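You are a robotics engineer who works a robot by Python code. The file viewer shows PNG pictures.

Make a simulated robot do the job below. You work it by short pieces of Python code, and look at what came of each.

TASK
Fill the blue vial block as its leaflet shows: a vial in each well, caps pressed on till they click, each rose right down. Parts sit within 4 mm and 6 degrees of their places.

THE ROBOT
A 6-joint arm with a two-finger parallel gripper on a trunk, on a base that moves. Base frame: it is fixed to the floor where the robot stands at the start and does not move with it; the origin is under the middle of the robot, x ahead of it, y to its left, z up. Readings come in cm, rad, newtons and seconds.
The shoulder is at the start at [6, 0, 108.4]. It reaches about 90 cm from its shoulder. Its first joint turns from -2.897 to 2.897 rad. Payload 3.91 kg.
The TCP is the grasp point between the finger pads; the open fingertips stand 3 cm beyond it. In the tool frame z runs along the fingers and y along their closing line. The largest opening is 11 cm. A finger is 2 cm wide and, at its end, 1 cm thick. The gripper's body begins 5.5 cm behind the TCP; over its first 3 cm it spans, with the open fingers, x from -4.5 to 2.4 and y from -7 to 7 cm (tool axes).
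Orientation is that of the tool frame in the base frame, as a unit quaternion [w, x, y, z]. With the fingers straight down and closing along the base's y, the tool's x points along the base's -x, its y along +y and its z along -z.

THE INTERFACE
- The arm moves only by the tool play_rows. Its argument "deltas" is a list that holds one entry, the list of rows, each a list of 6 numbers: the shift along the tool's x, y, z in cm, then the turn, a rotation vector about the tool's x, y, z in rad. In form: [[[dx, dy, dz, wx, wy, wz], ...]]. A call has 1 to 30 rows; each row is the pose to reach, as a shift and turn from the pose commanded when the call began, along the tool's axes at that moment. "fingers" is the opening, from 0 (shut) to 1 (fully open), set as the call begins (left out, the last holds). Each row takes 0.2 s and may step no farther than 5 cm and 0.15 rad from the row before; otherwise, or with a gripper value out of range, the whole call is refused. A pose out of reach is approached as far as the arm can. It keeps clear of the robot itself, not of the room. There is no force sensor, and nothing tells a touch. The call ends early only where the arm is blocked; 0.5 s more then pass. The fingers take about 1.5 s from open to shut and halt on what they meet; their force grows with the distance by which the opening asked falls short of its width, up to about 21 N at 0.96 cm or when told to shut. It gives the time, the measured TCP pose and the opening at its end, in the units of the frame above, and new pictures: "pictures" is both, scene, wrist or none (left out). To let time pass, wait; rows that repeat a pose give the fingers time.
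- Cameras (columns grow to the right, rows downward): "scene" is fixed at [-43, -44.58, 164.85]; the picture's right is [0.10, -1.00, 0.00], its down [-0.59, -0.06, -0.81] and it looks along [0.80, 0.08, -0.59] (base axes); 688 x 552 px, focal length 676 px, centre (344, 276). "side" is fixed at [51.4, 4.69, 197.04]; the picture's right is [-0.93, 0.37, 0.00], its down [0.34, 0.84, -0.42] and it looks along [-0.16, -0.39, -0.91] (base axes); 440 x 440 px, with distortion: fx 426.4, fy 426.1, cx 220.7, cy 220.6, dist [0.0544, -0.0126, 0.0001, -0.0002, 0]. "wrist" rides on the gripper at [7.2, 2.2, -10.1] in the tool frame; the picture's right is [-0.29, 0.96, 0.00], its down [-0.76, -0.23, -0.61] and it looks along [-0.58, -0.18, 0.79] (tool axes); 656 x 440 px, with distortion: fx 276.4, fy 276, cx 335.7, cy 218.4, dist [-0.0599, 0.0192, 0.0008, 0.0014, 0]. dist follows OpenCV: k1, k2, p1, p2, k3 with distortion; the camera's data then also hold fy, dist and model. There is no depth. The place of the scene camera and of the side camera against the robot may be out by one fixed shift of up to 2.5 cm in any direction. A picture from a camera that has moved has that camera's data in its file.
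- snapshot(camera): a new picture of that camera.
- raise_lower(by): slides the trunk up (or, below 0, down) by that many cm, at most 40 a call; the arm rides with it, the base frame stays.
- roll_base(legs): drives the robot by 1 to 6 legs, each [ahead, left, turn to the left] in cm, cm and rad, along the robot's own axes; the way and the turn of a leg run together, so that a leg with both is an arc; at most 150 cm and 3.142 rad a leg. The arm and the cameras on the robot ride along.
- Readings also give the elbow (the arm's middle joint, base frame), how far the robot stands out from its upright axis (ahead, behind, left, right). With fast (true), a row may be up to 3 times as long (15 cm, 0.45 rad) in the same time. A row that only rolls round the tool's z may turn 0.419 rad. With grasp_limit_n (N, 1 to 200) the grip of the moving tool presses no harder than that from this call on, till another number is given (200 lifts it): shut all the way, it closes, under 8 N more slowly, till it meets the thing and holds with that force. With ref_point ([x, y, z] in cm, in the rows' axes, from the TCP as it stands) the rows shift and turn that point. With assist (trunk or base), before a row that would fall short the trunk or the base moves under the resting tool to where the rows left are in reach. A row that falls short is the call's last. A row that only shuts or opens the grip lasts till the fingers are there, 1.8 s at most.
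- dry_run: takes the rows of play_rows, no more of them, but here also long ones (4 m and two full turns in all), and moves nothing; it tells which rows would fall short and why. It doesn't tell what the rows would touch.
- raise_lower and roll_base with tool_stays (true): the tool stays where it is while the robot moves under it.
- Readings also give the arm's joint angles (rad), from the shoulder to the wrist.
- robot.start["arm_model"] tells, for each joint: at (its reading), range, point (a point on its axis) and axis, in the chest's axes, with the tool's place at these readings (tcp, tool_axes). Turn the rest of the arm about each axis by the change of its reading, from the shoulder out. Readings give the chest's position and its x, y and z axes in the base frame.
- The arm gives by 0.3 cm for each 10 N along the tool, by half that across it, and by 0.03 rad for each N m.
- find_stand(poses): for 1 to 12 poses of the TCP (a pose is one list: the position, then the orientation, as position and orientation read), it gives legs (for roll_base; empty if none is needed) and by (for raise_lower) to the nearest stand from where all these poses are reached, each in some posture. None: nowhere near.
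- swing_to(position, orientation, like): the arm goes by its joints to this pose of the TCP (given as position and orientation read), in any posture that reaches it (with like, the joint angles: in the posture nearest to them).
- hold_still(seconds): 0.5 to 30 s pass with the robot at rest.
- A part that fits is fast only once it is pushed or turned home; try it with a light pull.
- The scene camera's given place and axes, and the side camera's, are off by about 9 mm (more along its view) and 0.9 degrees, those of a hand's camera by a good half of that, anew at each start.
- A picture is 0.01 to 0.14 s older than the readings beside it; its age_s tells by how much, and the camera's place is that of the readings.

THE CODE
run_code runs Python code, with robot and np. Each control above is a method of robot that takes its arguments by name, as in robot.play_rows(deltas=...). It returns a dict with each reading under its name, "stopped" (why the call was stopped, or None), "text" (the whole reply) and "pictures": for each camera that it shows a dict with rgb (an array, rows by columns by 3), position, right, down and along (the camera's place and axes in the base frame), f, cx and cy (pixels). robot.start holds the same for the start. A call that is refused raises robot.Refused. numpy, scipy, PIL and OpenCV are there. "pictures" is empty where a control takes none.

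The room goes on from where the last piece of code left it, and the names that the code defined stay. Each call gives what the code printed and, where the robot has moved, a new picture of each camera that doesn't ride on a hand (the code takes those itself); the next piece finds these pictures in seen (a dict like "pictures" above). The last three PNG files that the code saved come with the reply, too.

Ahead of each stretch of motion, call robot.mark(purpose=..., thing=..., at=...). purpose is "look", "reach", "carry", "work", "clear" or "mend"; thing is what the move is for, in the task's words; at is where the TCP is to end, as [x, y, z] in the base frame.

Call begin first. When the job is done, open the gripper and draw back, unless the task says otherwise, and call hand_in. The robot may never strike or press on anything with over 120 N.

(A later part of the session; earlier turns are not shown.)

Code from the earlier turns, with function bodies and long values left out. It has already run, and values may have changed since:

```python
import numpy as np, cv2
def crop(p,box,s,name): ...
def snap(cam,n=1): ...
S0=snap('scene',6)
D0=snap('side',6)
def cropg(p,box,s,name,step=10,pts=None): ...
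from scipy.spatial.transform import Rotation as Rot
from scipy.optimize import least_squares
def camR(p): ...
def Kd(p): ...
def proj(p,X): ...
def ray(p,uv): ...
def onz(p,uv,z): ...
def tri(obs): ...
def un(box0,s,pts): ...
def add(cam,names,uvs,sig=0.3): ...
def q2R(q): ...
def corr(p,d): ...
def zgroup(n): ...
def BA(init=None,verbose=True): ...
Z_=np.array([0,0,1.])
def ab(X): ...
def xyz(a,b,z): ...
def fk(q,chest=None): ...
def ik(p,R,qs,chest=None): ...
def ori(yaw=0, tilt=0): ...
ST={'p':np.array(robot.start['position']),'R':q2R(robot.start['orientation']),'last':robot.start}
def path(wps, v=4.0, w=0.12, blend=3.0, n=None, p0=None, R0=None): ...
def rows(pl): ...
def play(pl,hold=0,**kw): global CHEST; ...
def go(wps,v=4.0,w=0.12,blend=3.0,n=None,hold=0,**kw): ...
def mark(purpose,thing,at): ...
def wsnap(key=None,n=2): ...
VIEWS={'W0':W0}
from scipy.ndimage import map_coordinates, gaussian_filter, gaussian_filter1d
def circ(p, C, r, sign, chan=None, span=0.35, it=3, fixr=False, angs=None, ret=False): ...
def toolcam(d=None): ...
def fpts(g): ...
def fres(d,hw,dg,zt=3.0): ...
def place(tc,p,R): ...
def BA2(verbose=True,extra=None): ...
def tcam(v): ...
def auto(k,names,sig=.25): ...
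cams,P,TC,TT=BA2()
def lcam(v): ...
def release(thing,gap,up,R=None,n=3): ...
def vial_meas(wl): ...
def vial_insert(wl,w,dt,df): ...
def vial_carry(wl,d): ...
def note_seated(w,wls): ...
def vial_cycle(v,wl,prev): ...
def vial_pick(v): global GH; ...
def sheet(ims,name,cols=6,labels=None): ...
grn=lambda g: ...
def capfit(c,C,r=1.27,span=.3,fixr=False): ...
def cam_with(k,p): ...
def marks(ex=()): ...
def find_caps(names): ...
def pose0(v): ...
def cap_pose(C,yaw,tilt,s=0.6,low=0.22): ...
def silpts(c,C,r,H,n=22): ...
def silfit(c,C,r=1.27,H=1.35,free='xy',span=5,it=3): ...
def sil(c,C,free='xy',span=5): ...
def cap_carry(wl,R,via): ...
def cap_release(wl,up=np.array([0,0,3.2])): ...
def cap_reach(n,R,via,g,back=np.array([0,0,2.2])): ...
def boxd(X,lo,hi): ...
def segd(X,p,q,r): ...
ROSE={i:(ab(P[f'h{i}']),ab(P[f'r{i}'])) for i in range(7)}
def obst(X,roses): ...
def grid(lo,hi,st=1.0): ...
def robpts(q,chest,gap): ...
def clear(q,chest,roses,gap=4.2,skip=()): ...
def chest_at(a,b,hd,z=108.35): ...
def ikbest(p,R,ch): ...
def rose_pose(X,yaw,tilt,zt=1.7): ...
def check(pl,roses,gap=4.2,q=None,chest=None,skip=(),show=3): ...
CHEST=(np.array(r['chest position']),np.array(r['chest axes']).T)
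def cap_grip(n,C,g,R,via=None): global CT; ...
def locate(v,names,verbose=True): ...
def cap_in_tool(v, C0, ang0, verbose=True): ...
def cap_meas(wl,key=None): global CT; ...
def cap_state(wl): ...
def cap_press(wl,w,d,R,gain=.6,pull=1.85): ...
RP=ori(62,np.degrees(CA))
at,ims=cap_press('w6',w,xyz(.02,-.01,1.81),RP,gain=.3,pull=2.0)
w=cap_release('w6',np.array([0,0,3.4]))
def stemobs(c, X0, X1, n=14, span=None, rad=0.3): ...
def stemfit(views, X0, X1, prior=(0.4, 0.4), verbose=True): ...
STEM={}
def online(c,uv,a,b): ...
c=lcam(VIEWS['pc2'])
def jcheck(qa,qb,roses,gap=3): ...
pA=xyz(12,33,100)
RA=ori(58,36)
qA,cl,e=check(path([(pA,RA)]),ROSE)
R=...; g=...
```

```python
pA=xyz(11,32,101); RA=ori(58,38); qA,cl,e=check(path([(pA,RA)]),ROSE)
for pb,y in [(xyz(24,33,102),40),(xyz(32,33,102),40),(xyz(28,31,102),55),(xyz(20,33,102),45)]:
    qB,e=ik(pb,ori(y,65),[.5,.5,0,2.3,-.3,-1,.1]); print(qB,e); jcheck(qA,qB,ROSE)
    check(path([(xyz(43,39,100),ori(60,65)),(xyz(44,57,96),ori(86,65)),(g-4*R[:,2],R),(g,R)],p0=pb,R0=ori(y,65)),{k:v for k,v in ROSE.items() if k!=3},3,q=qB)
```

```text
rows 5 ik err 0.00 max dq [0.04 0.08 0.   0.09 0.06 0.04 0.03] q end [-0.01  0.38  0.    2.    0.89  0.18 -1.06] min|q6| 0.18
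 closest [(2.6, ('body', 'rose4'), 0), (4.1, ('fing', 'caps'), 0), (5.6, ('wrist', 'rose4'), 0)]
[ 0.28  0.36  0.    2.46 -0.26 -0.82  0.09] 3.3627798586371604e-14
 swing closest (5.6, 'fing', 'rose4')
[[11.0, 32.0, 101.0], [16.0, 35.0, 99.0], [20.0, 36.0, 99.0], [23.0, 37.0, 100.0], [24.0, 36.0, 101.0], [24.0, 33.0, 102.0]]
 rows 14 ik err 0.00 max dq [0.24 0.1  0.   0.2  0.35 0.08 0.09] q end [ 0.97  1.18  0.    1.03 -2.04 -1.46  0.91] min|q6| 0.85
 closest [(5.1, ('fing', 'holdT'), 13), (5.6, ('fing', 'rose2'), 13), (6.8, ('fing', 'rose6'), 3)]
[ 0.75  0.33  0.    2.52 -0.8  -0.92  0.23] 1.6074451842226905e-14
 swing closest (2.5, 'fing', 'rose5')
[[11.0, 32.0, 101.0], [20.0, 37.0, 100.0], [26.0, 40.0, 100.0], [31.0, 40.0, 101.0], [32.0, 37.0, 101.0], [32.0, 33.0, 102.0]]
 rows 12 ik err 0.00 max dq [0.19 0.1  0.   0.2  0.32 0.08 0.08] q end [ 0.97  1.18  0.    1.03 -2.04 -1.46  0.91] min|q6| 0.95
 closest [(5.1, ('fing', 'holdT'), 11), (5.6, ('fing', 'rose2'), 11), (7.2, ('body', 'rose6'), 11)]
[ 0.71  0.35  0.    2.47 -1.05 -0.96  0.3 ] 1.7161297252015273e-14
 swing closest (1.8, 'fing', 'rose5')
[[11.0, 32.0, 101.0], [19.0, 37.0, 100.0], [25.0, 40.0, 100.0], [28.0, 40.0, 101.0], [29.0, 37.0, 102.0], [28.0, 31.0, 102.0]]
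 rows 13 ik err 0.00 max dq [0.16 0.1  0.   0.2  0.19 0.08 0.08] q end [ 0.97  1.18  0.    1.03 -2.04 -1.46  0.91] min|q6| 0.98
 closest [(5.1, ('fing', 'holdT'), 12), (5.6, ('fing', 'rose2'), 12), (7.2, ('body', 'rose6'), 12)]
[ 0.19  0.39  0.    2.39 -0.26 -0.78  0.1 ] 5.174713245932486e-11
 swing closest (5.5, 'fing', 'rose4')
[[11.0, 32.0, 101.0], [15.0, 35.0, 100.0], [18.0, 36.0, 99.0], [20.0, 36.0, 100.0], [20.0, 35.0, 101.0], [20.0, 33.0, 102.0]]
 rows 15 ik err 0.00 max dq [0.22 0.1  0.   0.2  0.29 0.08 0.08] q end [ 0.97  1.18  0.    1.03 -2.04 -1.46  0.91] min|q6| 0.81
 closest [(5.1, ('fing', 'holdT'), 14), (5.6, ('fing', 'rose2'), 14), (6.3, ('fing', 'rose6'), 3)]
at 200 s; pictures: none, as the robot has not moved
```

```python
def R2q(R): x=Rot.from_matrix(R).as_quat(); return [float(x[3]),float(x[0]),float(x[1]),float(x[2])]
TILT=65; ZT=1.75
def stem_at(i,z): a,b=STEM[i]; return a+(b-a)*(z-a[2])/(b-a)[2]
g,RG_=rose_pose(stem_at(3,93.2),90,TILT,ZT)
mark('reach','tall pink rose',g)
go([(pA,RA)],fingers=2.8/11)
pB=xyz(24,33,102); RB=ori(40,TILT); qB,e=ik(pB,RB,[.5,.5,0,2.3,-.3,-1,.1])
r=robot.swing_to(position=[float(x) for x in pB],orientation=R2q(RB),like=[float(x) for x in qB]); print(r['text'])
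ST.update(p=pB,R=RB,last=r); CHEST=(np.array(r['chest position']),np.array(r['chest axes']).T); OFF=np.zeros(3)
print(ab(np.array(r['position'])-pB),qB)
assert np.abs(np.array(r['joint angles'])-qB).max()<.15 and not r['stopped']
w=wsnap('s0'); locate(w,marks())
pl=path([(xyz(43,39,100),ori(60,TILT)),(xyz(44,57,96),ori(86,TILT)),(g-4.5*RG_[:,2]*[1,1,0]/np.sin(np.radians(TILT)),RG_)],v=4,blend=3.5)
q,cl,e=check(pl,ROSE,2.8); t=robot.dry_run(deltas=[rows(pl)])['text']; print(t); assert 'every row' in t and cl>1
play(pl)
w=wsnap('ar3',3); locate(w,[]); c=lcam(w)
cropg(w,(0,0,656,440),2,'a.png',40,proj(c,[stem_at(i,z) for i in range(7) for z in (87.15,89,91,93.2)]))
```

```text
t201.6 at [ 11.28  31.83 100.87] err [ 0.28 -0.17 -0.13] rot [-1. -3.  6.] gap 2.76 chestz 108.34 
time_s: 204.2
position: [6.37, -40.34, 102.14]
orientation: [0.536, 0.035, 0.843, -0.025]
finger_gap: 2.76
joint angles: [0.293, 0.36, 0.0, 2.456, -0.271, -0.815, 0.091]
elbow: [-19.79, -36.35, 143.66]
trunk travel left (down, up): [-52.4, 6.6]
robot x, y, heading: [-35.07, -33.16, -0.017]
stands out: [45.0, 29.6, 29.6, 29.6]
chest position: [-35.27, -33.2, 108.46]
chest axes: [[0.9999, -0.0149, -0.0003], [0.0149, 0.9999, -0.0003], [0.0003, 0.0003, 1.0]]
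[0.02 0.03 0.14] [ 0.28  0.36  0.    2.46 -0.26 -0.82  0.09]
marks ['cs0', 'cs1', 'cs2', 'cs3', 'cs4', 'cs5', 'cs6'] chi 0.31 true-cmd [ 0.08  0.09 -0.05] [ 1.1 -5.3 -1.7]
 rows 13 ik err 0.00 max dq [0.24 0.11 0.   0.2  0.34 0.08 0.09] q end [ 1.04  1.21  0.    0.97 -2.08 -1.53  0.91] min|q6| 0.84
 closest [(4.4, ('fing', 'rose3'), 12), (6.1, ('fing', 'holdT'), 12), (6.8, ('fing', 'rose6'), 3)]
every row is in reach
t207.8 at [41.8  59.63 93.86] err [ 0.11  0.09 -0.08] rot [-2.  2.  0.] gap 2.76 chestz 108.34 
no marks
at 208 s; pictures: scene, side, a.png
```

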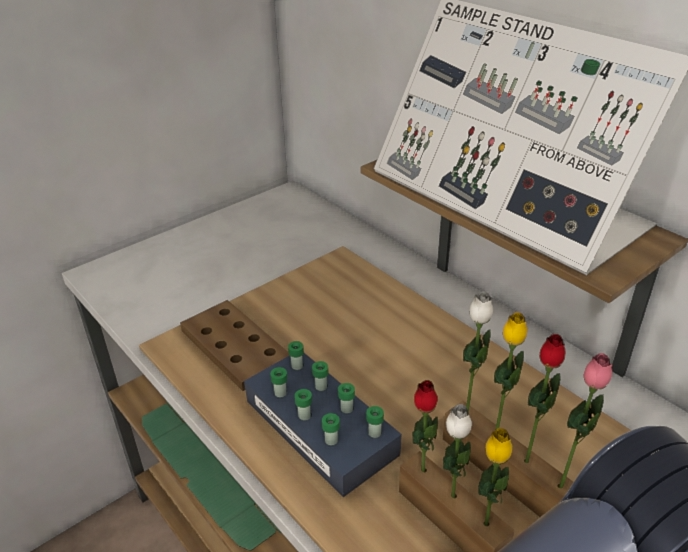

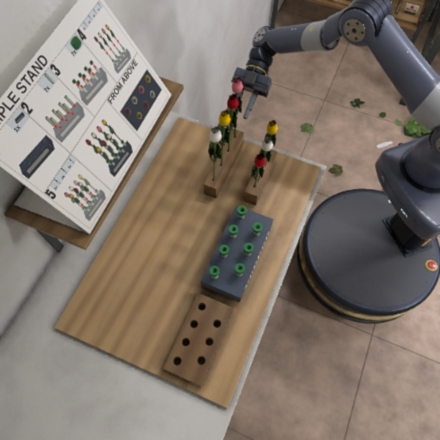

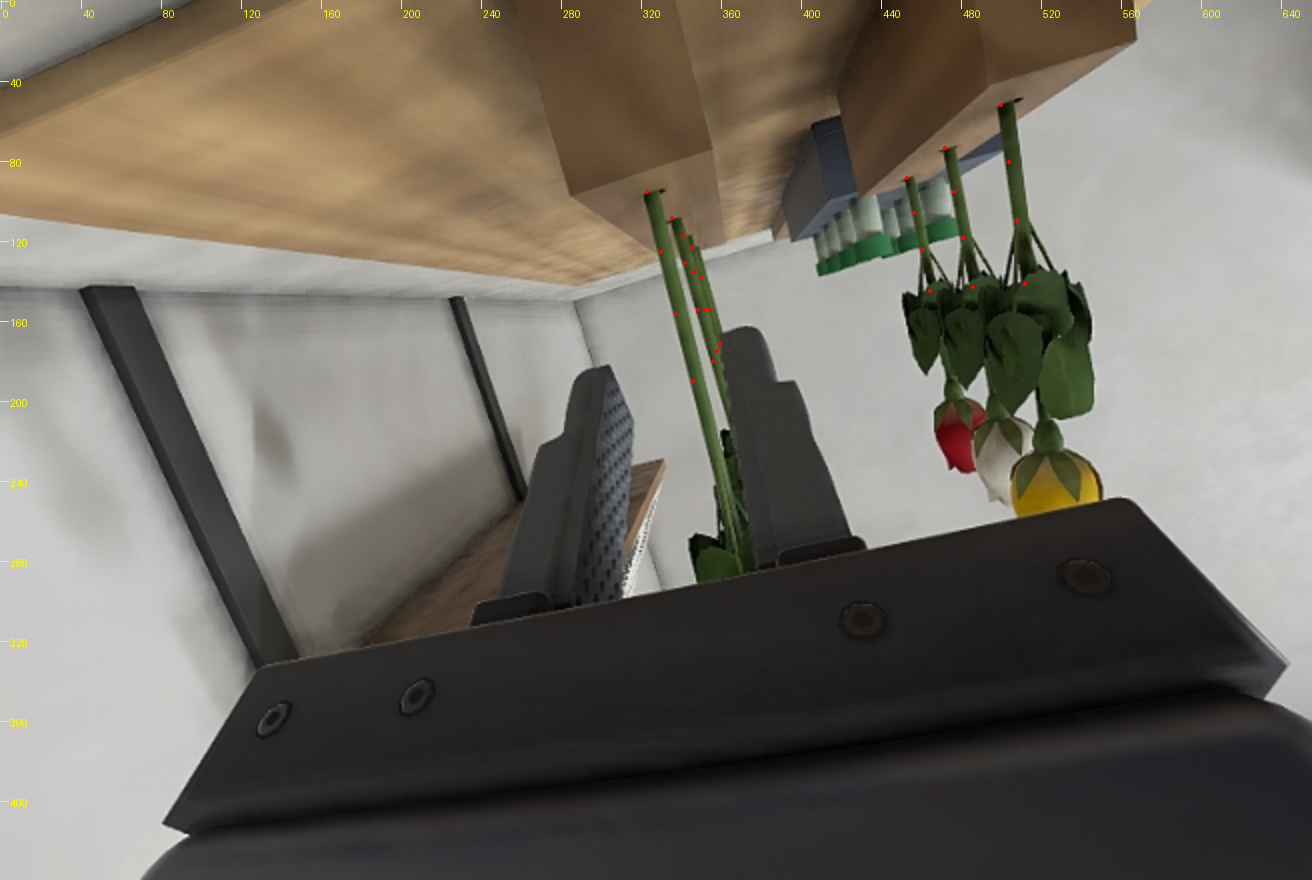

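```python
def stem_view(w,i,z0=87.7,z1=95.5,span=.45):
    c=lcam(w); a,b=stem_at(i,z0),stem_at(i,z1)
    ob=stemobs(c,a,b,n=24,span=span,rad=.245); a2,b2,n=stemfit([(c,ob,.01)],a,b,prior=(.4,.4))
    ob=stemobs(c,a2,b2,n=24,span=.12,rad=.245); a2,b2,n=stemfit([(c,ob,.01)],a2,b2,prior=(.4,.4))
    print(' stem',i,len(ob),'foot',ab(a2),'shift',ab(a2-a),ab(b2-b),'lean',ab((b2-a2)/(b2-a2)[2])*100,'r %.3f'%np.median([o[1] for o in ob]))
    return a2,b2,ob
a2,b2,ob=stem_view(w,3)
Sn=snap('scene',6); cs=cam_with('S',Sn); Dn=snap('side',6); cd=cam_with('D',Dn)
for i in range(4):
    X0,X1=stem_at(i,88),stem_at(i,95.5); vs=[(cc,stemobs(cc,X0,X1,n=20,rad=.245),.05) for cc in (cs,cd)]
    try:
        a,b,n=stemfit(vs,X0,X1); print(i,[len(v[1]) for v in vs],ab(a-X0),'lean',ab((b-a)/(b-a)[2])*100)
    except Exception as ex: print(i,ex)
cropg(w,(290,80,410,300),5,'a.png',10,np.r_[[o[0] for o in ob]])
```

```text
stem 3 23 foot [35.46 59.27 87.7 ] shift [ 0.   -0.13  0.  ] [-0.02 -0.2   0.  ] lean [  2.42   1.78 100.  ] r 0.230
0 [8, 0] [-0.03 -0.02  0.  ] lean [  2.12  -1.63 100.  ]
1 [15, 0] [-0.02 -0.01  0.  ] lean [  2.53  -1.82 100.  ]
2 [20, 0] [0.03 0.01 0.  ] lean [  2.33  -1.47 100.  ]
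3 [20, 0] [0.06 0.03 0.  ] lean [  2.03   2.44 100.  ]
at 208 s; pictures: a.png
```

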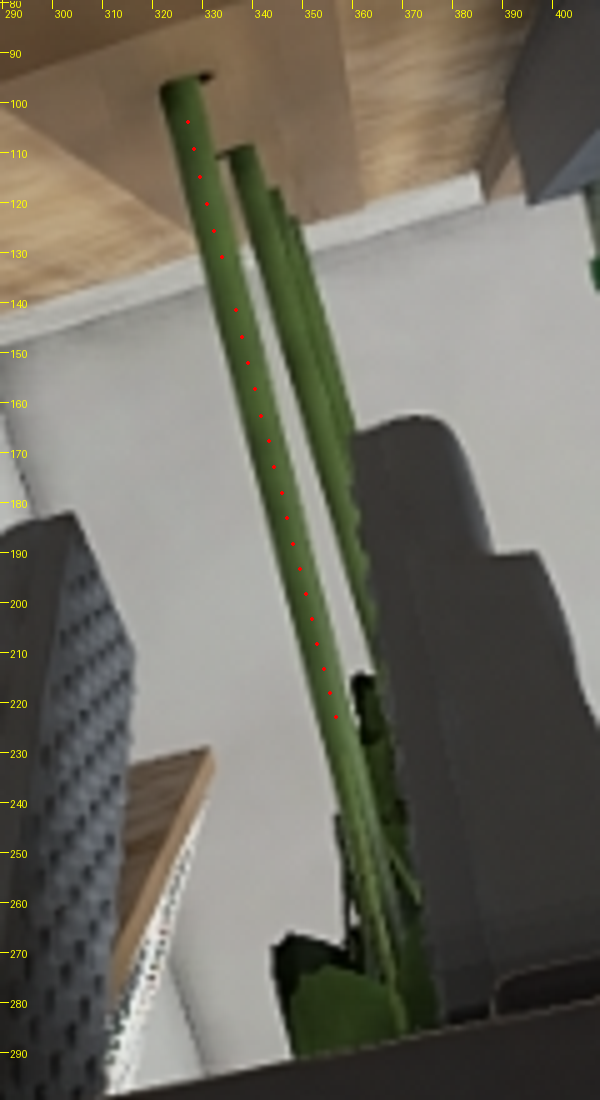

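```python
STEM[3]=(a2,b2)
OFF=(w['T'][0]-w['cp']); print(ab(OFF))
def rose_grip(i,zg,yaw):
    R=ori(yaw,TILT); X=stem_at(i,zg); y=R[:,1]; X=X+y*((stem_at(i,84.3)-X)@y)+.025*y
    g=X-ZT*R[:,2]-OFF; go([(g,R)],n=4)
    w=wsnap('gr%d'%i,2); pt,Rt=locate(w,[],False); a,b,ob=stem_view(w,i,87.7,zg+1.0,.3)
    m=a+(b-a)*(84.3-a[2])/(b-a)[2]; off=(m-pt)@Rt[:,1]; print(' hole axis off the pads by %.2f'%off)
    return w,off
w,off=rose_grip(3,93.2,90); i1=cropg(w,(240,0,440,300),2.5,None,20)
assert abs(off)<.2
r=play([(ST['p'],ST['R'])],fingers=0,grasp_limit_n=200)
w=wsnap('hr3',2); locate(w,[],False); stem_view(w,3,87.7,91.5,.35); i2=cropg(w,(240,0,440,300),2.5,None,20)
PG=w['T'][0].copy(); assert .1<r['finger_gap']<.7
mark('carry','tall pink rose',P['cs2']+[0,0,4])
go([(ST['p']+xyz(.17,0,7.5),ST['R'])],v=2.2)
w=wsnap('lr3',3); locate(w,[],False); i3=cropg(w,(240,0,440,300),2.5,None,20); sheet([i1,i2,i3],'a.png')
Sn=snap('scene',6); cs=cam_with('S',Sn); Dn=snap('side',6); cd=cam_with('D',Dn)
cropg(Sn,(520,290,660,520),5,'b.png',10); cropg(Dn,(200,40,280,160),8,'c.png',10)
```

```text
[ 0.03  0.07 -0.05]
t209.1 at [37.29 59.06 93.97] err [ 0.15 -0.05 -0.02] rot [-2.  2.  0.] gap 2.76 chestz 108.34 
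 stem 3 24 foot [35.48 59.33 87.7 ] shift [0.02 0.06 0.  ] [0.02 0.03 0.  ] lean [  2.44   1.29 100.  ] r 0.231
 hole axis off the pads by -0.18
t209.8 at [37.08 59.09 94.01] err [-0.06 -0.03  0.02] rot [-2.  2.  0.] gap 0.41 chestz 108.34 
 stem 3 22 foot [35.44 59.17 87.7 ] shift [-0.01 -0.1   0.  ] [-0.03 -0.18  0.  ] lean [  1.93  -0.31 100.  ] r 0.231
t211.2 at [ 37.32  59.16 101.64] err [0.01 0.04 0.15] rot [-2.  0. -1.] gap 0.41 chestz 108.34
at 211 s; pictures: scene, side, a.png, b.png, c.png
```

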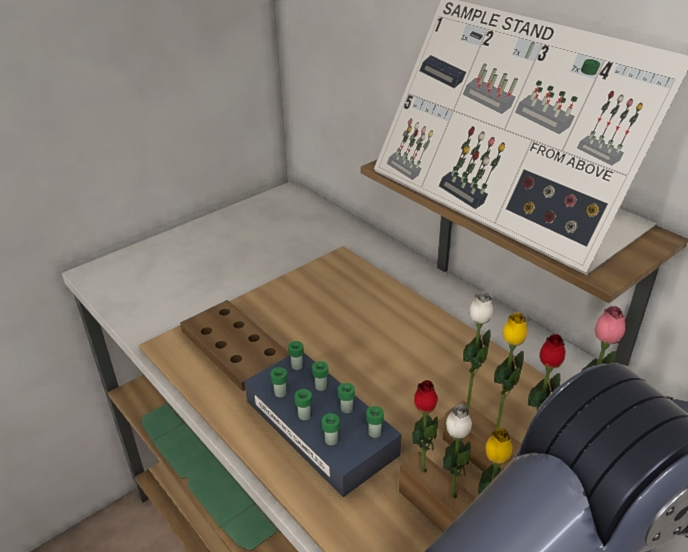

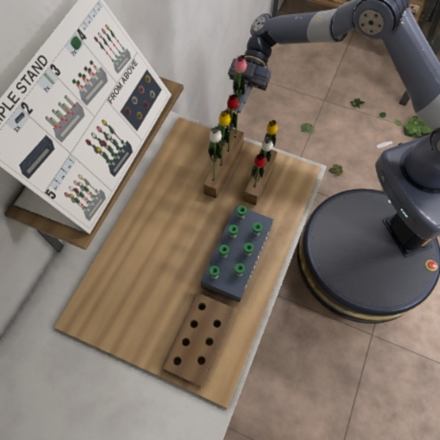

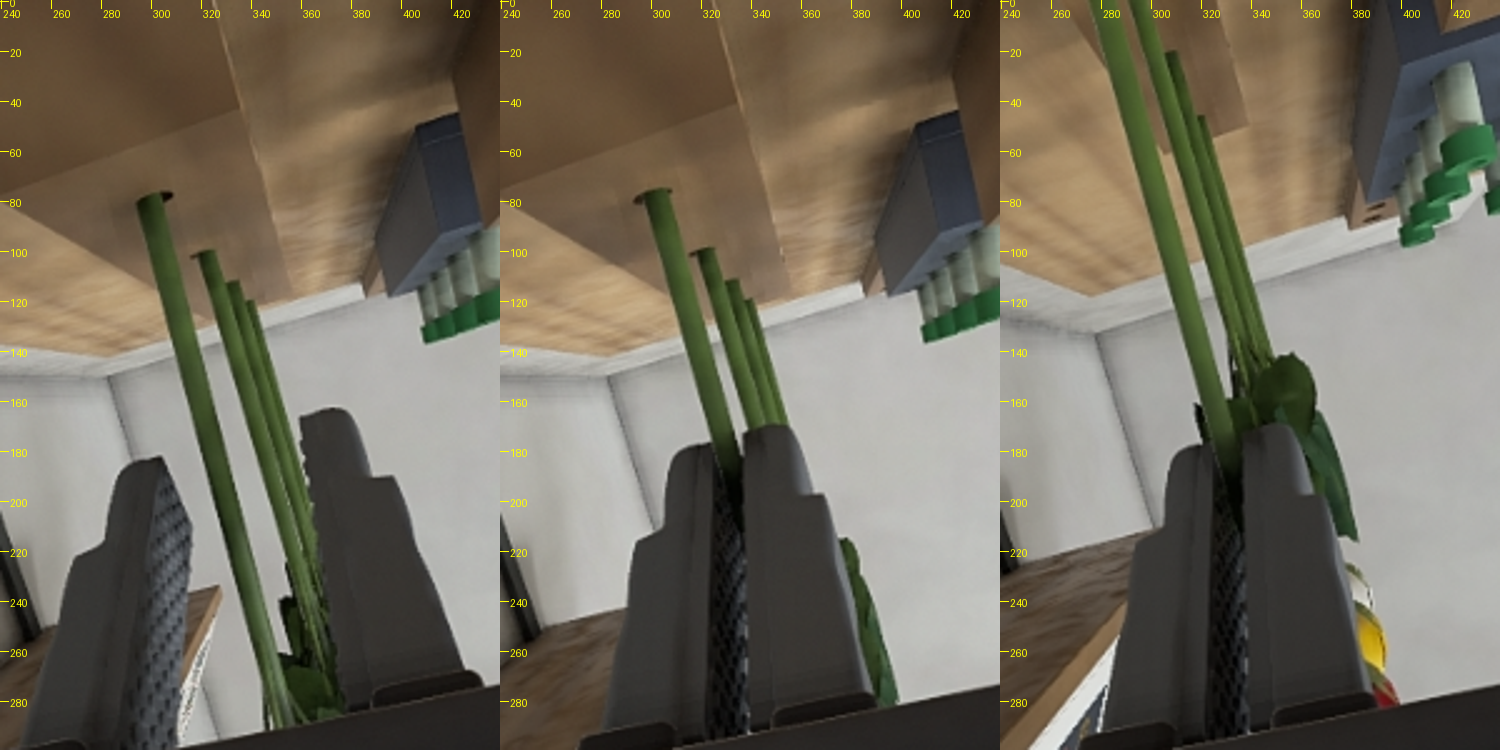

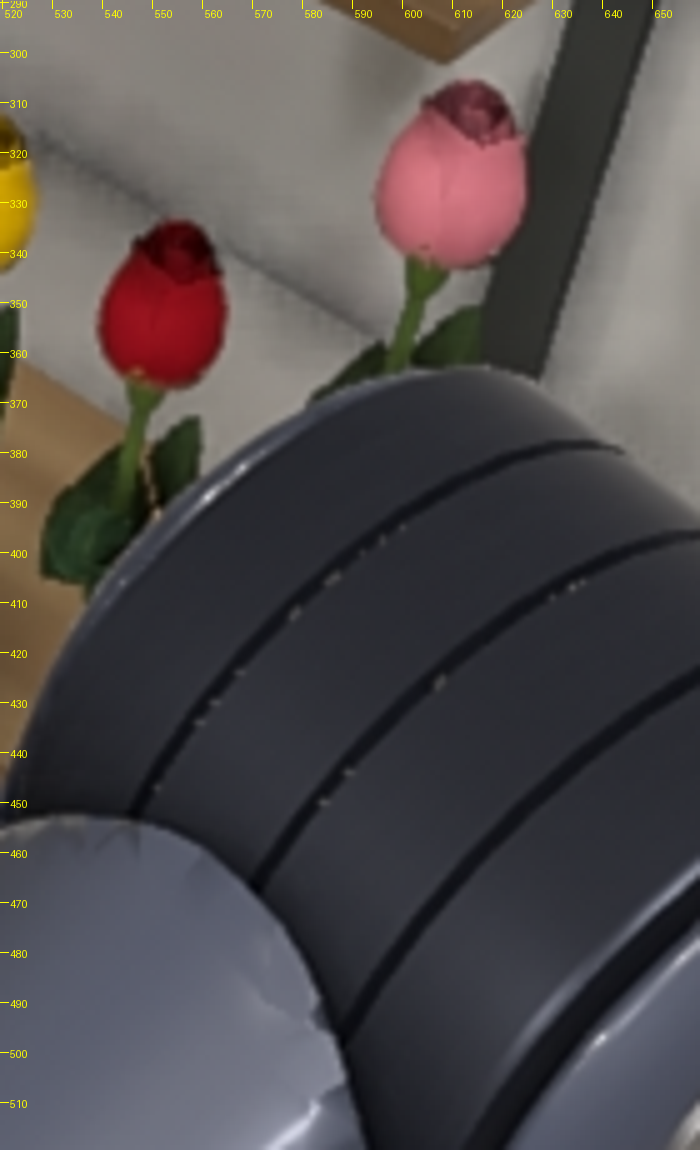

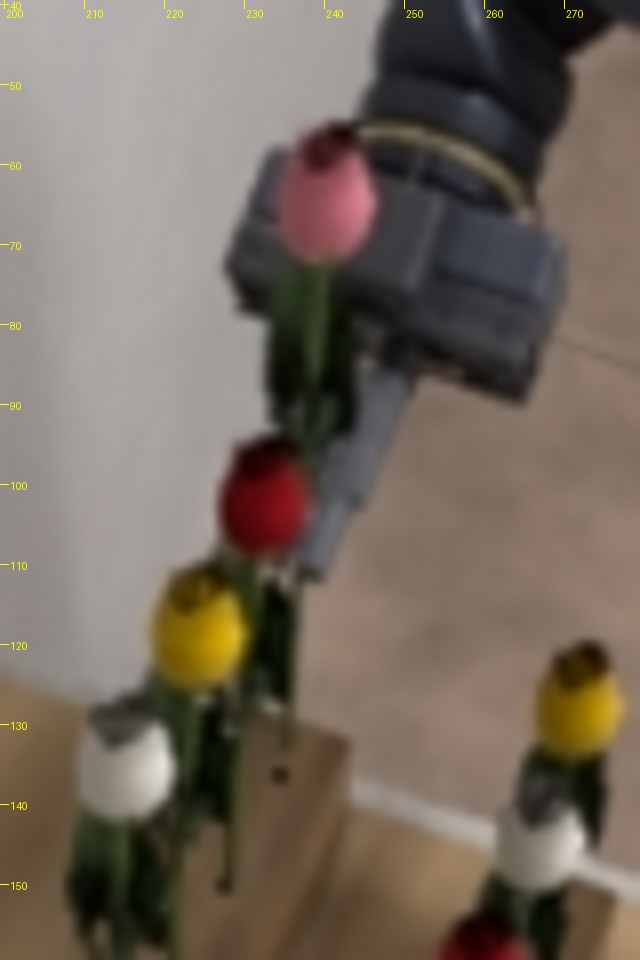

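```python
def headc(c,X,col):
    u=proj(c,X)[0]; R_=c['f']*3.0/np.linalg.norm(X-c['position']); x0,y0=int(u[0]-R_-2),int(u[1]-R_-2); n=int(2*R_+5)
    if x0<0 or y0<0: return None
    g=cv2.resize(c['rgb'][y0:y0+n,x0:x0+n].astype(np.float32),None,fx=6,fy=6,interpolation=cv2.INTER_CUBIC); r,gg,b=g[...,0],g[...,1],g[...,2]
    m={'pink':(r-gg>32)&(b>=gg-4),'red':(r>1.9*gg)&(r-gg>22),'yellow':(gg>2.1*b)&(r>gg*1.08)&(r>60),'white':(b>165)}[col].astype(np.uint8)
    m=cv2.morphologyEx(m,cv2.MORPH_OPEN,np.ones((5,5),np.uint8)); k,lab,st,ce=cv2.connectedComponentsWithStats(m)
    if k<2: return None
    j=1+np.argmax(st[1:,4]); M=cv2.moments(cv2.convexHull(np.argwhere(lab==j)[:,::-1].astype(np.int32)))
    return np.array([M['m10']/M['m00'],M['m01']/M['m00']])/6-5/12+[x0,y0]
COL=['white','yellow','red','pink','red','white','yellow']
cs0_,cd0_=cam_with('S',S0),cam_with('D',D0); H0={}
for i in range(7):
    X,e=tri([(c_,headc(c_,P[f'r{i}'],COL[i])) for c_ in (cs0_,cd0_)]); H0[i]=X; f=stem_at(i,87.7)
    print(i,ab(X),e,'lean',ab((X-f)/(X-f)[2])*100)
X,e=tri([(c_,headc(c_,H0[3]+[0,0,7.6],'pink')) for c_ in (cs,cd)]); print('now',ab(X),e,'moved',ab(X-H0[3]),'tool moved',ab(w['T'][0]-PG))
pt,Rt=w['T']; G=pt+Rt@[0,-.025,ZT]; print('grip',ab(G),'lean',ab((X-G)/(X-G)[2])*100)
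print('tip from side',online(cd,(234.9,132.6),G,G+xyz(.02,0,1)))
HELD=None
_robpts=robpts
def robpts(q,chest,gap):
    d=_robpts(q,chest,gap)
    if HELD is not None:
        p,R,J=fk(q,chest); G_,u_,lo,hi=HELD
        d['stem']=(p+(G_+np.linspace(-lo,hi,24)[:,None]*u_)@R.T,.25); d['bloom']=(p+(G_+np.linspace(hi-9.5,hi+.7,8)[:,None]*u_)@R.T,2.1)
    return d
def upright(R,u):
    v=R@u; return Rot.from_rotvec(np.cross(v,Z_)/np.linalg.norm(np.cross(v,Z_))*np.arccos(v[2]/np.linalg.norm(v))).as_matrix()@R
u=xyz(.022,-.003,1); UT=Rt.T@u/np.linalg.norm(u); GT=np.array([0,-.025,ZT]); LT=11.95
HELD=(GT,UT,LT,15.2); del ROSE[3]
def place_pose(wl,yaw,gap=1.2):
    R=upright(ori(yaw,TILT),UT); return P['cs'+wl[1]]+[0,0,gap+LT]-R@GT-OFF,R
t,RP=place_pose('w2',15); p=ST['p']; R0=ST['R']
over=[(p+xyz(1.5,0,17.5),R0),(xyz(22,46,119.5),ori(45,TILT)),(t+xyz(2,-.7,13),RP),(t+[0,0,3],RP),(t,RP)]
around=[(p+xyz(4,-1,4.5),R0),(xyz(43,50,106),ori(75,TILT)),(xyz(38,38,106),ori(50,TILT)),(xyz(14,37,106.5),ori(22,TILT)),(t+[0,0,1.5],RP),(t,RP)]
for wp in (over,around): check(path(wp,v=4,blend=3.5),ROSE,.4,show=6)
```

```text
0 [ 19.39  58.2  108.68] [array([-1.2,  0.8]), array([-0.4, -0.6])] lean [  3.06  -5.31 100.  ]
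1 [ 24.69  58.78 108.53] [array([-0.8,  0.5]), array([-0.2, -0.4])] lean [  1.78  -2.36 100.  ]
2 [ 30.35  58.77 108.67] [array([-0.7,  0.5]), array([-0.2, -0.4])] lean [  2.21  -2.18 100.  ]
3 [ 35.91  59.88 108.61] [array([-0.3,  0.2]), array([-0.1, -0.2])] lean [  2.19   2.91 100.  ]
4 [ 20.91  47.05 101.49] [array([-0.8,  0.4]), array([-0.3, -0.4])] lean [ -2.87  -2.   100.  ]
5 [ 26.76  45.77 101.7 ] [array([-5.2,  2.7]), array([-1.5, -2.1])] lean [ -1.16 -11.15 100.  ]
6 [ 32.1   47.78 101.38] [array([-0.9,  0.5]), array([-0.2, -0.4])] lean [ -1.9    2.28 100.  ]
now [ 36.1   59.42 116.03] [array([-0.4,  0.3]), array([-0.1, -0.2])] moved [ 0.19 -0.46  7.42] tool moved [0.17 0.03 7.56]
grip [ 35.73  59.2  100.82] lean [  2.45   1.45 100.  ]
tip from side [ 16.76 -66.96  89.  ]
 rows 21 ik err 0.00 max dq [0.16 0.12 0.   0.19 0.92 0.25 0.92] q end [-0.16  0.67  0.    1.66 -1.86  0.62  2.26] min|q6| 0.00
 closest [(0.7, ('stem', 'caps'), 20), (1.3, ('stem', 'rose2'), 6), (1.5, ('bloom', 'rose2'), 0), (2.3, ('stem', 'rose4'), 11), (2.6, ('stem', 'holdT'), 0), (3.7, ('stem', 'rose5'), 10)]
 rows 19 ik err 0.00 max dq [0.24 0.11 0.   0.21 0.51 0.15 0.32] q end [-0.16  0.67  0.    1.66  1.28 -0.62 -0.88] min|q6| 0.54
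 closest [(0.7, ('stem', 'caps'), 18), (2.2, ('bloom', 'rose2'), 0), (2.3, ('stem', 'holdT'), 0), (4.1, ('stem', 'rose2'), 0), (4.6, ('fing', 'rose2'), 0), (4.8, ('stem', 'rose6'), 5)]
at 211 s; pictures: none, as the robot has not moved
```

```python
u=xyz(.023,0.0,1); UT=Rt.T@u/np.linalg.norm(u); LT=11.87; HELD=(GT,UT,LT,15.2); GT=np.array([0,-.025,ZT+.05])
OFF=xyz(.08,.06,0.0)
t,RP=place_pose('w2',15,1.0)
wp=[(p+xyz(4,-1,4.5),R0),(xyz(43,50,106),ori(72,TILT)),(xyz(37,39,106),ori(45,TILT)),(xyz(14,38,106.5),ori(22,TILT)),(t+[0,0,1.8],RP),(t,RP)]
pl=path(wp,v=3.5,blend=3); q,cl,e=check(pl,ROSE,.4,show=5); tx=robot.dry_run(deltas=[rows(pl)])['text']; assert 'every row' in tx
mark('carry','tall pink rose',t-[0,0,8.9]); play(pl,hold=1)
print(ST['last']['joint angles'])
w=wsnap('pr3',3); pt,Rt=locate(w,marks()); c=lcam(w)
G=pt+Rt@GT; U_=Rt@UT; tip=G-LT*U_; print('tip-cap',ab(tip-P['cs2']))
Sn=snap('scene',6); cs=cam_with('S',Sn); Dn=snap('side',8); cd=cam_with('D',Dn)
cropg(w,(0,0,656,440),1.5,'a.png',40,proj(c,[G-s*U_ for s in range(1,12)]))
u=proj(cd,P['cs2'])[0].astype(int); cropg(Dn,(u[0]-25,u[1]-50,u[0]+35,u[1]+15),14,'b.png',10,proj(cd,[tip,G,P['cs2'],P['cs3'],P['cs6'],P['cs5']]))
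```

```text
rows 21 ik err 0.00 max dq [0.2  0.1  0.   0.19 0.42 0.12 0.26] q end [-0.17  0.67  0.    1.66  1.28 -0.62 -0.88] min|q6| 0.53
 closest [(0.5, ('stem', 'caps'), 20), (2.2, ('bloom', 'rose2'), 0), (2.3, ('stem', 'holdT'), 0), (4.0, ('stem', 'rose2'), 0), (4.0, ('stem', 'rose6'), 7)]
t216.6 at [  5.15  45.83 104.16] err [ 0.02 -0.03  0.03] rot [-2.  1.  4.] gap 0.41 chestz 108.34 
[-0.162, 0.668, 0.0, 1.667, 1.274, -0.616, -0.873]
no marks
tip-cap [-0.1  -0.1   1.03]
at 217 s; pictures: scene, side, a.png, b.png
```

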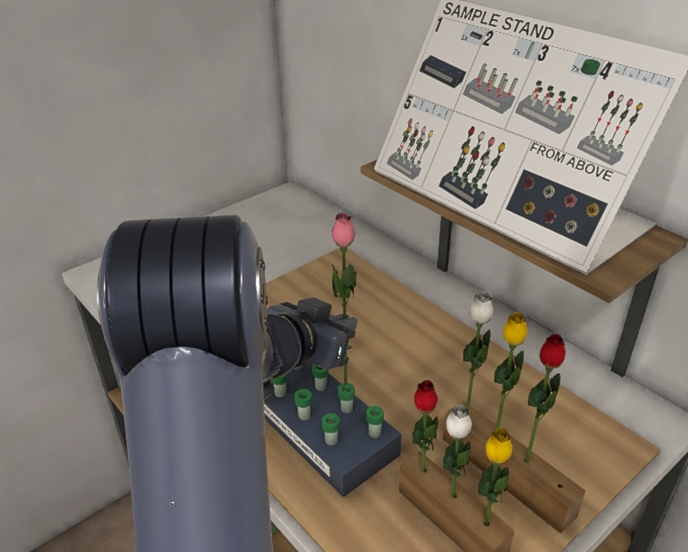

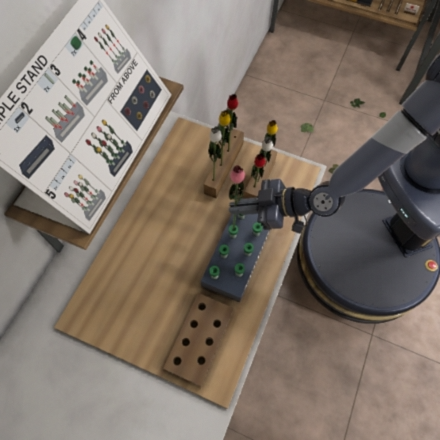

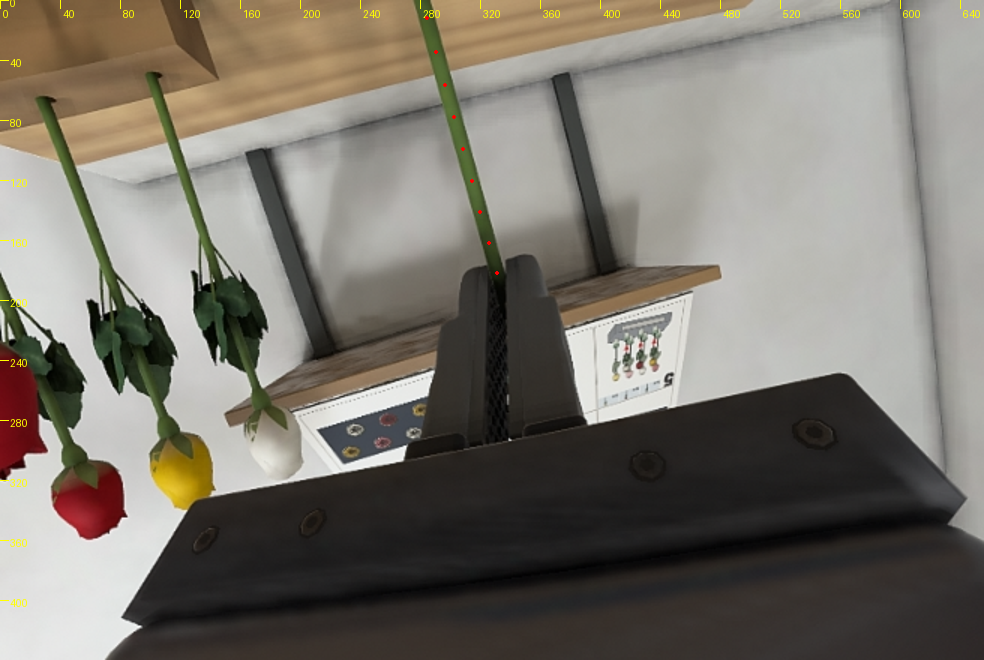

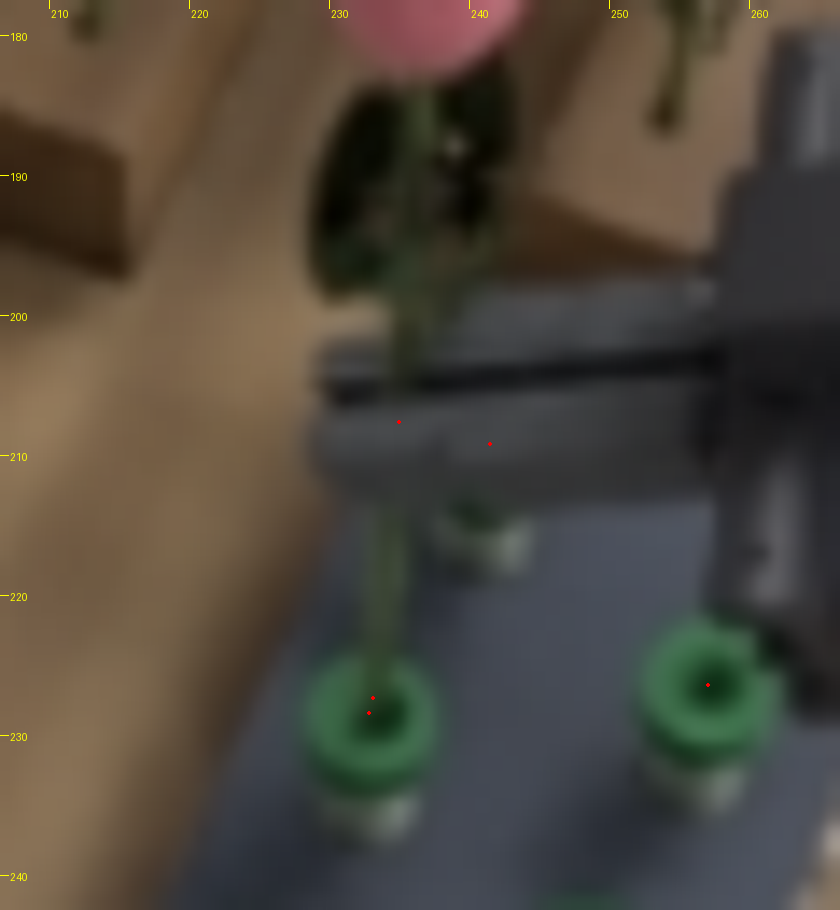

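```python
# tie the fixed cameras to the caps on the block
def tie(k,p,names):
    c=cam_with(k,p); d=[]
    for n in names:
        try: o=silfit(c,P[n],1.268,1.39,'xy',span=2.5)
        except Exception: continue
        dd=(proj(c,o[0])-proj(c,P[n]))[0]
        if o[3]>44: d.append(dd)
    d=np.median(d,0); print(' tie',k,d); c['cx']=c['cx']+d[0]; c['cy']=c['cy']+d[1]; return c
cs=tie('S',Sn,marks()); cd=tie('D',Dn,marks())
def linepts(c,X0,X1,n=10,rad=.245):
    # thin stem in a fixed camera: centroid of an olive-vs-background signal across it
    g=c['rgb'].astype(float); X=X0+np.linspace(0,1,n)[:,None]*(X1-X0); U=proj(c,X); T=U[-1]-U[0]; N=np.array([T[1],-T[0]])/np.linalg.norm(T); out=[]
    t=np.arange(-3.6,3.61,.2)
    for u in U:
        Q=u+t[:,None]*N; I=np.stack([map_coordinates(g[...,k],[Q[:,1],Q[:,0]],order=1) for k in range(3)],1)
        s=I[:,1]-.5*(I[:,0]+I[:,2]); L,R_=I[:3].mean(0),I[-3:].mean(0)
        if np.linalg.norm(L-R_)>28: continue
        s=s-np.linspace(s[:3].mean(),s[-3:].mean(),len(t))
        if s.max()<7: continue
        wv=np.clip(s-.4*s.max(),0,None); out.append((u+N*(wv*t).sum()/wv.sum(),rad))
    return out
def rose_meas(wl,col,w,Sn,Dn,hi):
    cs=tie('S',Sn,marks()); cd=tie('D',Dn,marks()); pt,Rt=w['T']; G=pt+Rt@GT; U_=Rt@UT; tip=G-LT*U_; c=lcam(w); C=P['cs'+wl[1]]
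    X0,X1=tip,G+hi*U_; lo=max(0,C[2]-tip[2])
    os_=linepts(cs,tip+(lo+.9)*U_,tip+(lo+4.0)*U_); od=linepts(cd,tip+(lo+3)*U_,tip+(lo+7)*U_); ow=stemobs(c,G-min(8,LT-lo-.5)*U_,G-2*U_,n=16,span=.25,rad=.23)
    views=[(cs,os_,.04),(cd,od,.07),(c,ow,.08)]
    hs=[]
    if col!='white':
        for cc in (cs,cd):
            h=headc(cc,X1,col)
            if h is not None and np.linalg.norm(h-proj(cc,X1)[0])<6: views.append((cc,[(h,0)]*4,.2)); hs.append(h-proj(cc,X1)[0])
    a,b,n=stemfit(views,X0,X1,prior=(.2,.4))
    print(' pts',len(os_),len(od),len(ow),'head px',hs,'\n model tip-cap',ab(tip-C),'seen tip-cap',ab(a-C),'lean',ab((b-a)/(b-a)[2])*100)
    pts=[a+(b-a)*s/(LT+hi) for s in (0,2,4,6)]+[C]; ims=[]
    for cc,hw in ((cs,20),(cd,16)):
        u=proj(cc,C)[0].astype(int); ims.append(cropg(cc,(u[0]-hw,u[1]-int(1.75*hw),u[0]+hw,u[1]+int(.75*hw)),320/hw,None,10,proj(cc,pts)))
    sheet(ims,'a.png'); return a-C,(b-a)/(b-a)[2]
dt,ln=rose_meas('w2','pink',w,Sn,Dn,15.2)
```

```text
tie S [-0.24 -0.09]
 tie D [ 0.26 -0.36]
 tie S [-0.24 -0.09]
 tie D [ 0.26 -0.36]
 pts 8 7 16 head px [array([ 0.83, -1.69]), array([-0.72,  0.45])] 
 model tip-cap [-0.1  -0.1   1.03] seen tip-cap [-0.09 -0.1   1.03] lean [  0.04   0.65 100.  ]
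at 217 s; pictures: a.png
```

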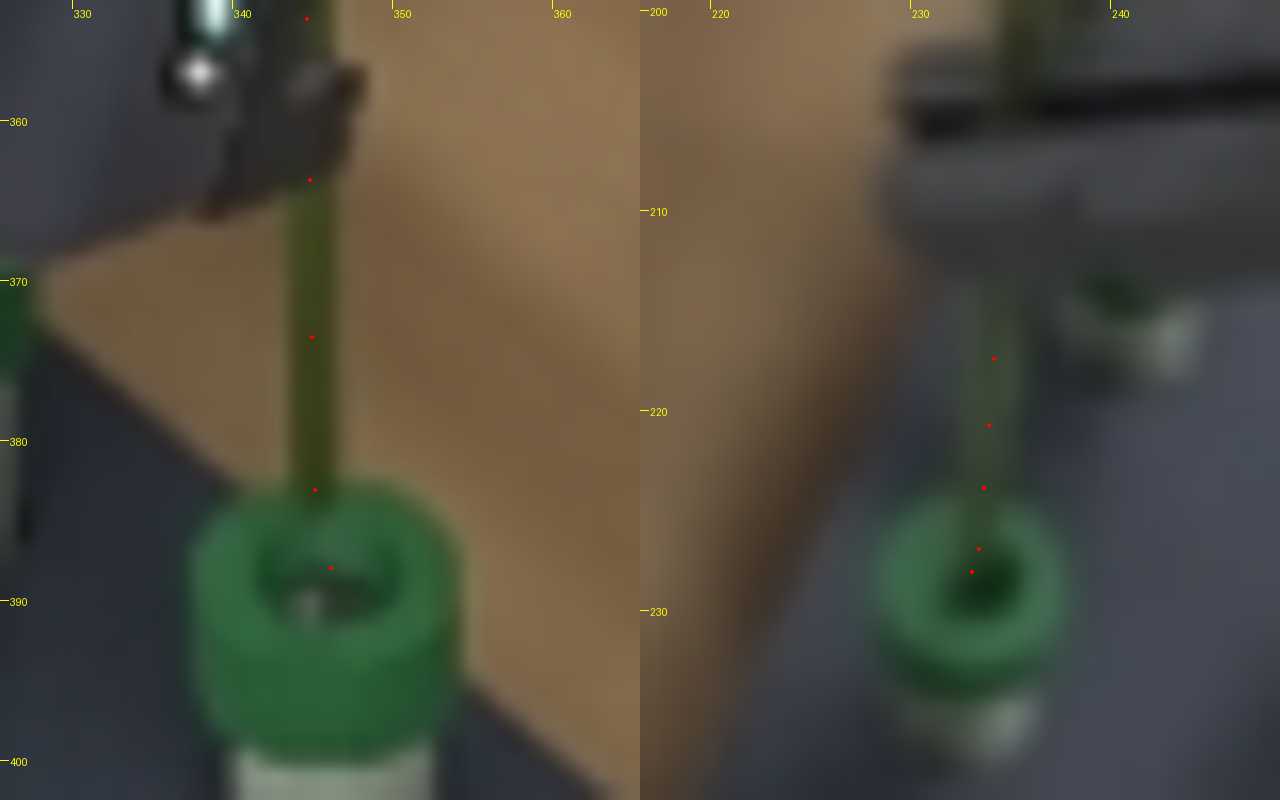

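```python
def rose_state(wl):
    w=wsnap(None,2); pt,Rt=locate(w,marks([ 'cs'+wl[1]]),False); tip=pt+Rt@(GT-LT*UT); print('  tip-cap',ab(tip-P['cs'+wl[1]]),'give',ab(pt-ST['p']-OFF)); return w,(pt-ST['p']-OFF)[2]
p=ST['p']-np.r_[dt[:2],0]; h=dt[2]; rat=lambda x:(p-[0,0,h-x],RP)
play([rat(.6),rat(.15),rat(-.4),rat(-1.2)]); w1,gv=rose_state('w2'); assert gv<.3
play([rat(-2.2),rat(-3.6),rat(-5),rat(-6),rat(-6.5)]); w2,gv=rose_state('w2')
ims=[cropg(x,(200,0,460,240),2.5,None,20) for x in (w1,w2)]
if gv<.25:
    play([rat(-7.1),rat(-7.5)]); w3,gv=rose_state('w2'); ims.append(cropg(w3,(200,0,460,240),2.5,None,20))
sheet(ims,'a.png',2)
```

```text
t217.7 at [  5.26  45.96 101.84] err [ 0.03  0.   -0.06] rot [-2.  0.  6.] gap 0.41 chestz 108.34 
  tip-cap [ 0.11  0.04 -1.28] give [ 0.03 -0.04 -0.04]
t219.0 at [ 5.32 45.93 96.66] err [ 0.09 -0.02  0.06] rot [-2.  1.  4.] gap 0.41 chestz 108.34 
  tip-cap [ 0.04  0.04 -6.49] give [-0.02 -0.05  0.04]
t219.8 at [ 5.18 45.81 95.61] err [-0.06 -0.15  0.01] rot [-2.  1.  4.] gap 0.41 chestz 108.34 
  tip-cap [ 0.01 -0.02 -7.52] give [-0.07 -0.1   0.01]
at 220 s; pictures: scene, side, a.png
```

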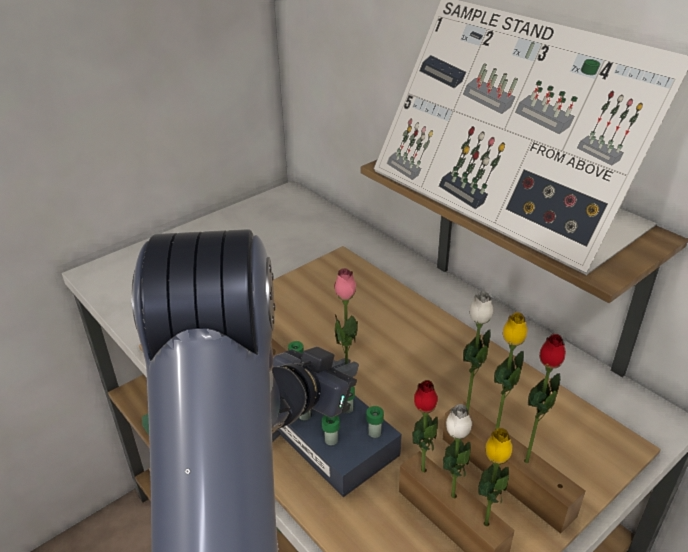

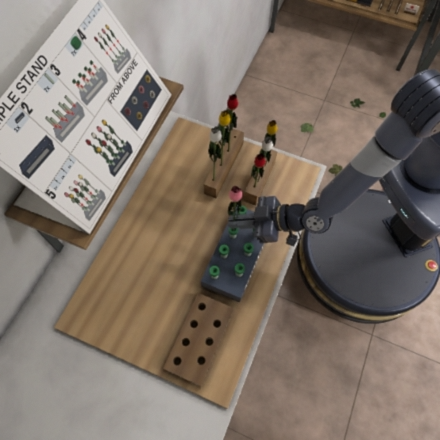

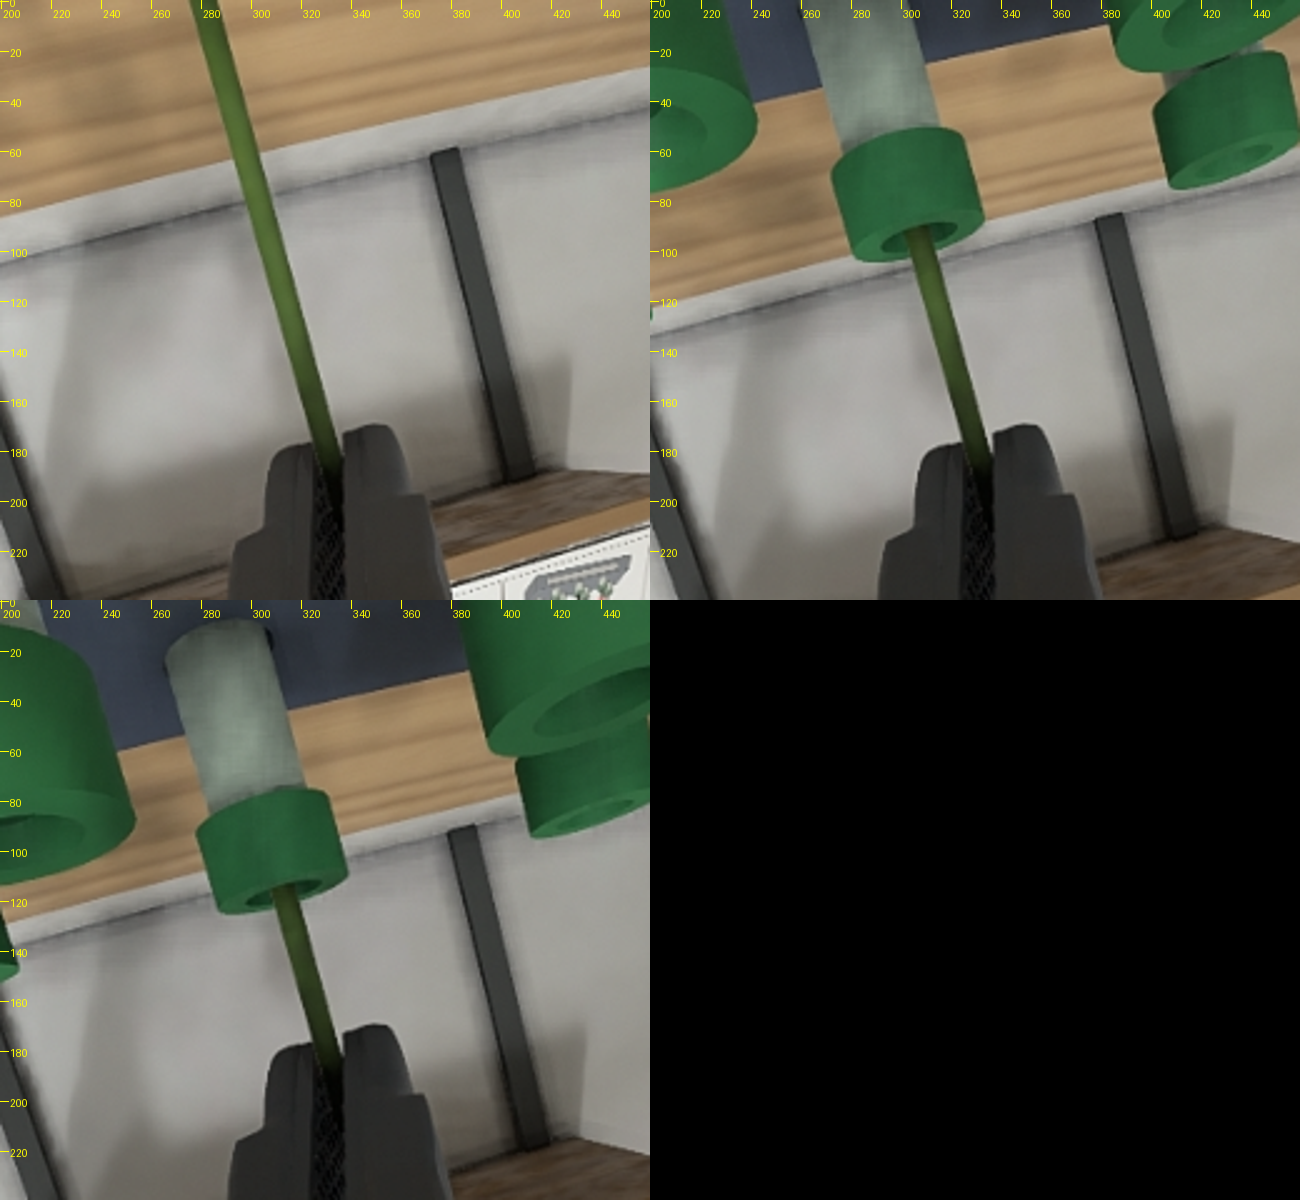

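```python
play([rat(-7.9),rat(-8.15)]); w3,gv=rose_state('w2'); cropg(w3,(200,0,460,240),2.5,'a.png',20)
Sn=snap('scene',4); Dn=snap('side',4); cs=cam_with('S',Sn); cd=cam_with('D',Dn)
X=w3['T'][0]+w3['T'][1]@(GT+15.2*UT); Hin,e=tri([(c_,headc(c_,X,'pink')) for c_ in (cs,cd)]); print('bloom',ab(Hin),ab(X),e)
```

```text
t220.5 at [ 5.22 46.02 95.43] err [-0.01  0.06  0.48] rot [2. 4. 4.] gap 0.41 chestz 108.36 
  tip-cap [ 0.    0.08 -7.62] give [-0.03 -0.05  0.56]
bloom [  4.84  47.5  109.95] [  4.94  47.49 109.91] [array([-0.8,  0.4]), array([-0.3, -0.4])]
at 221 s; pictures: scene, side, a.png
```

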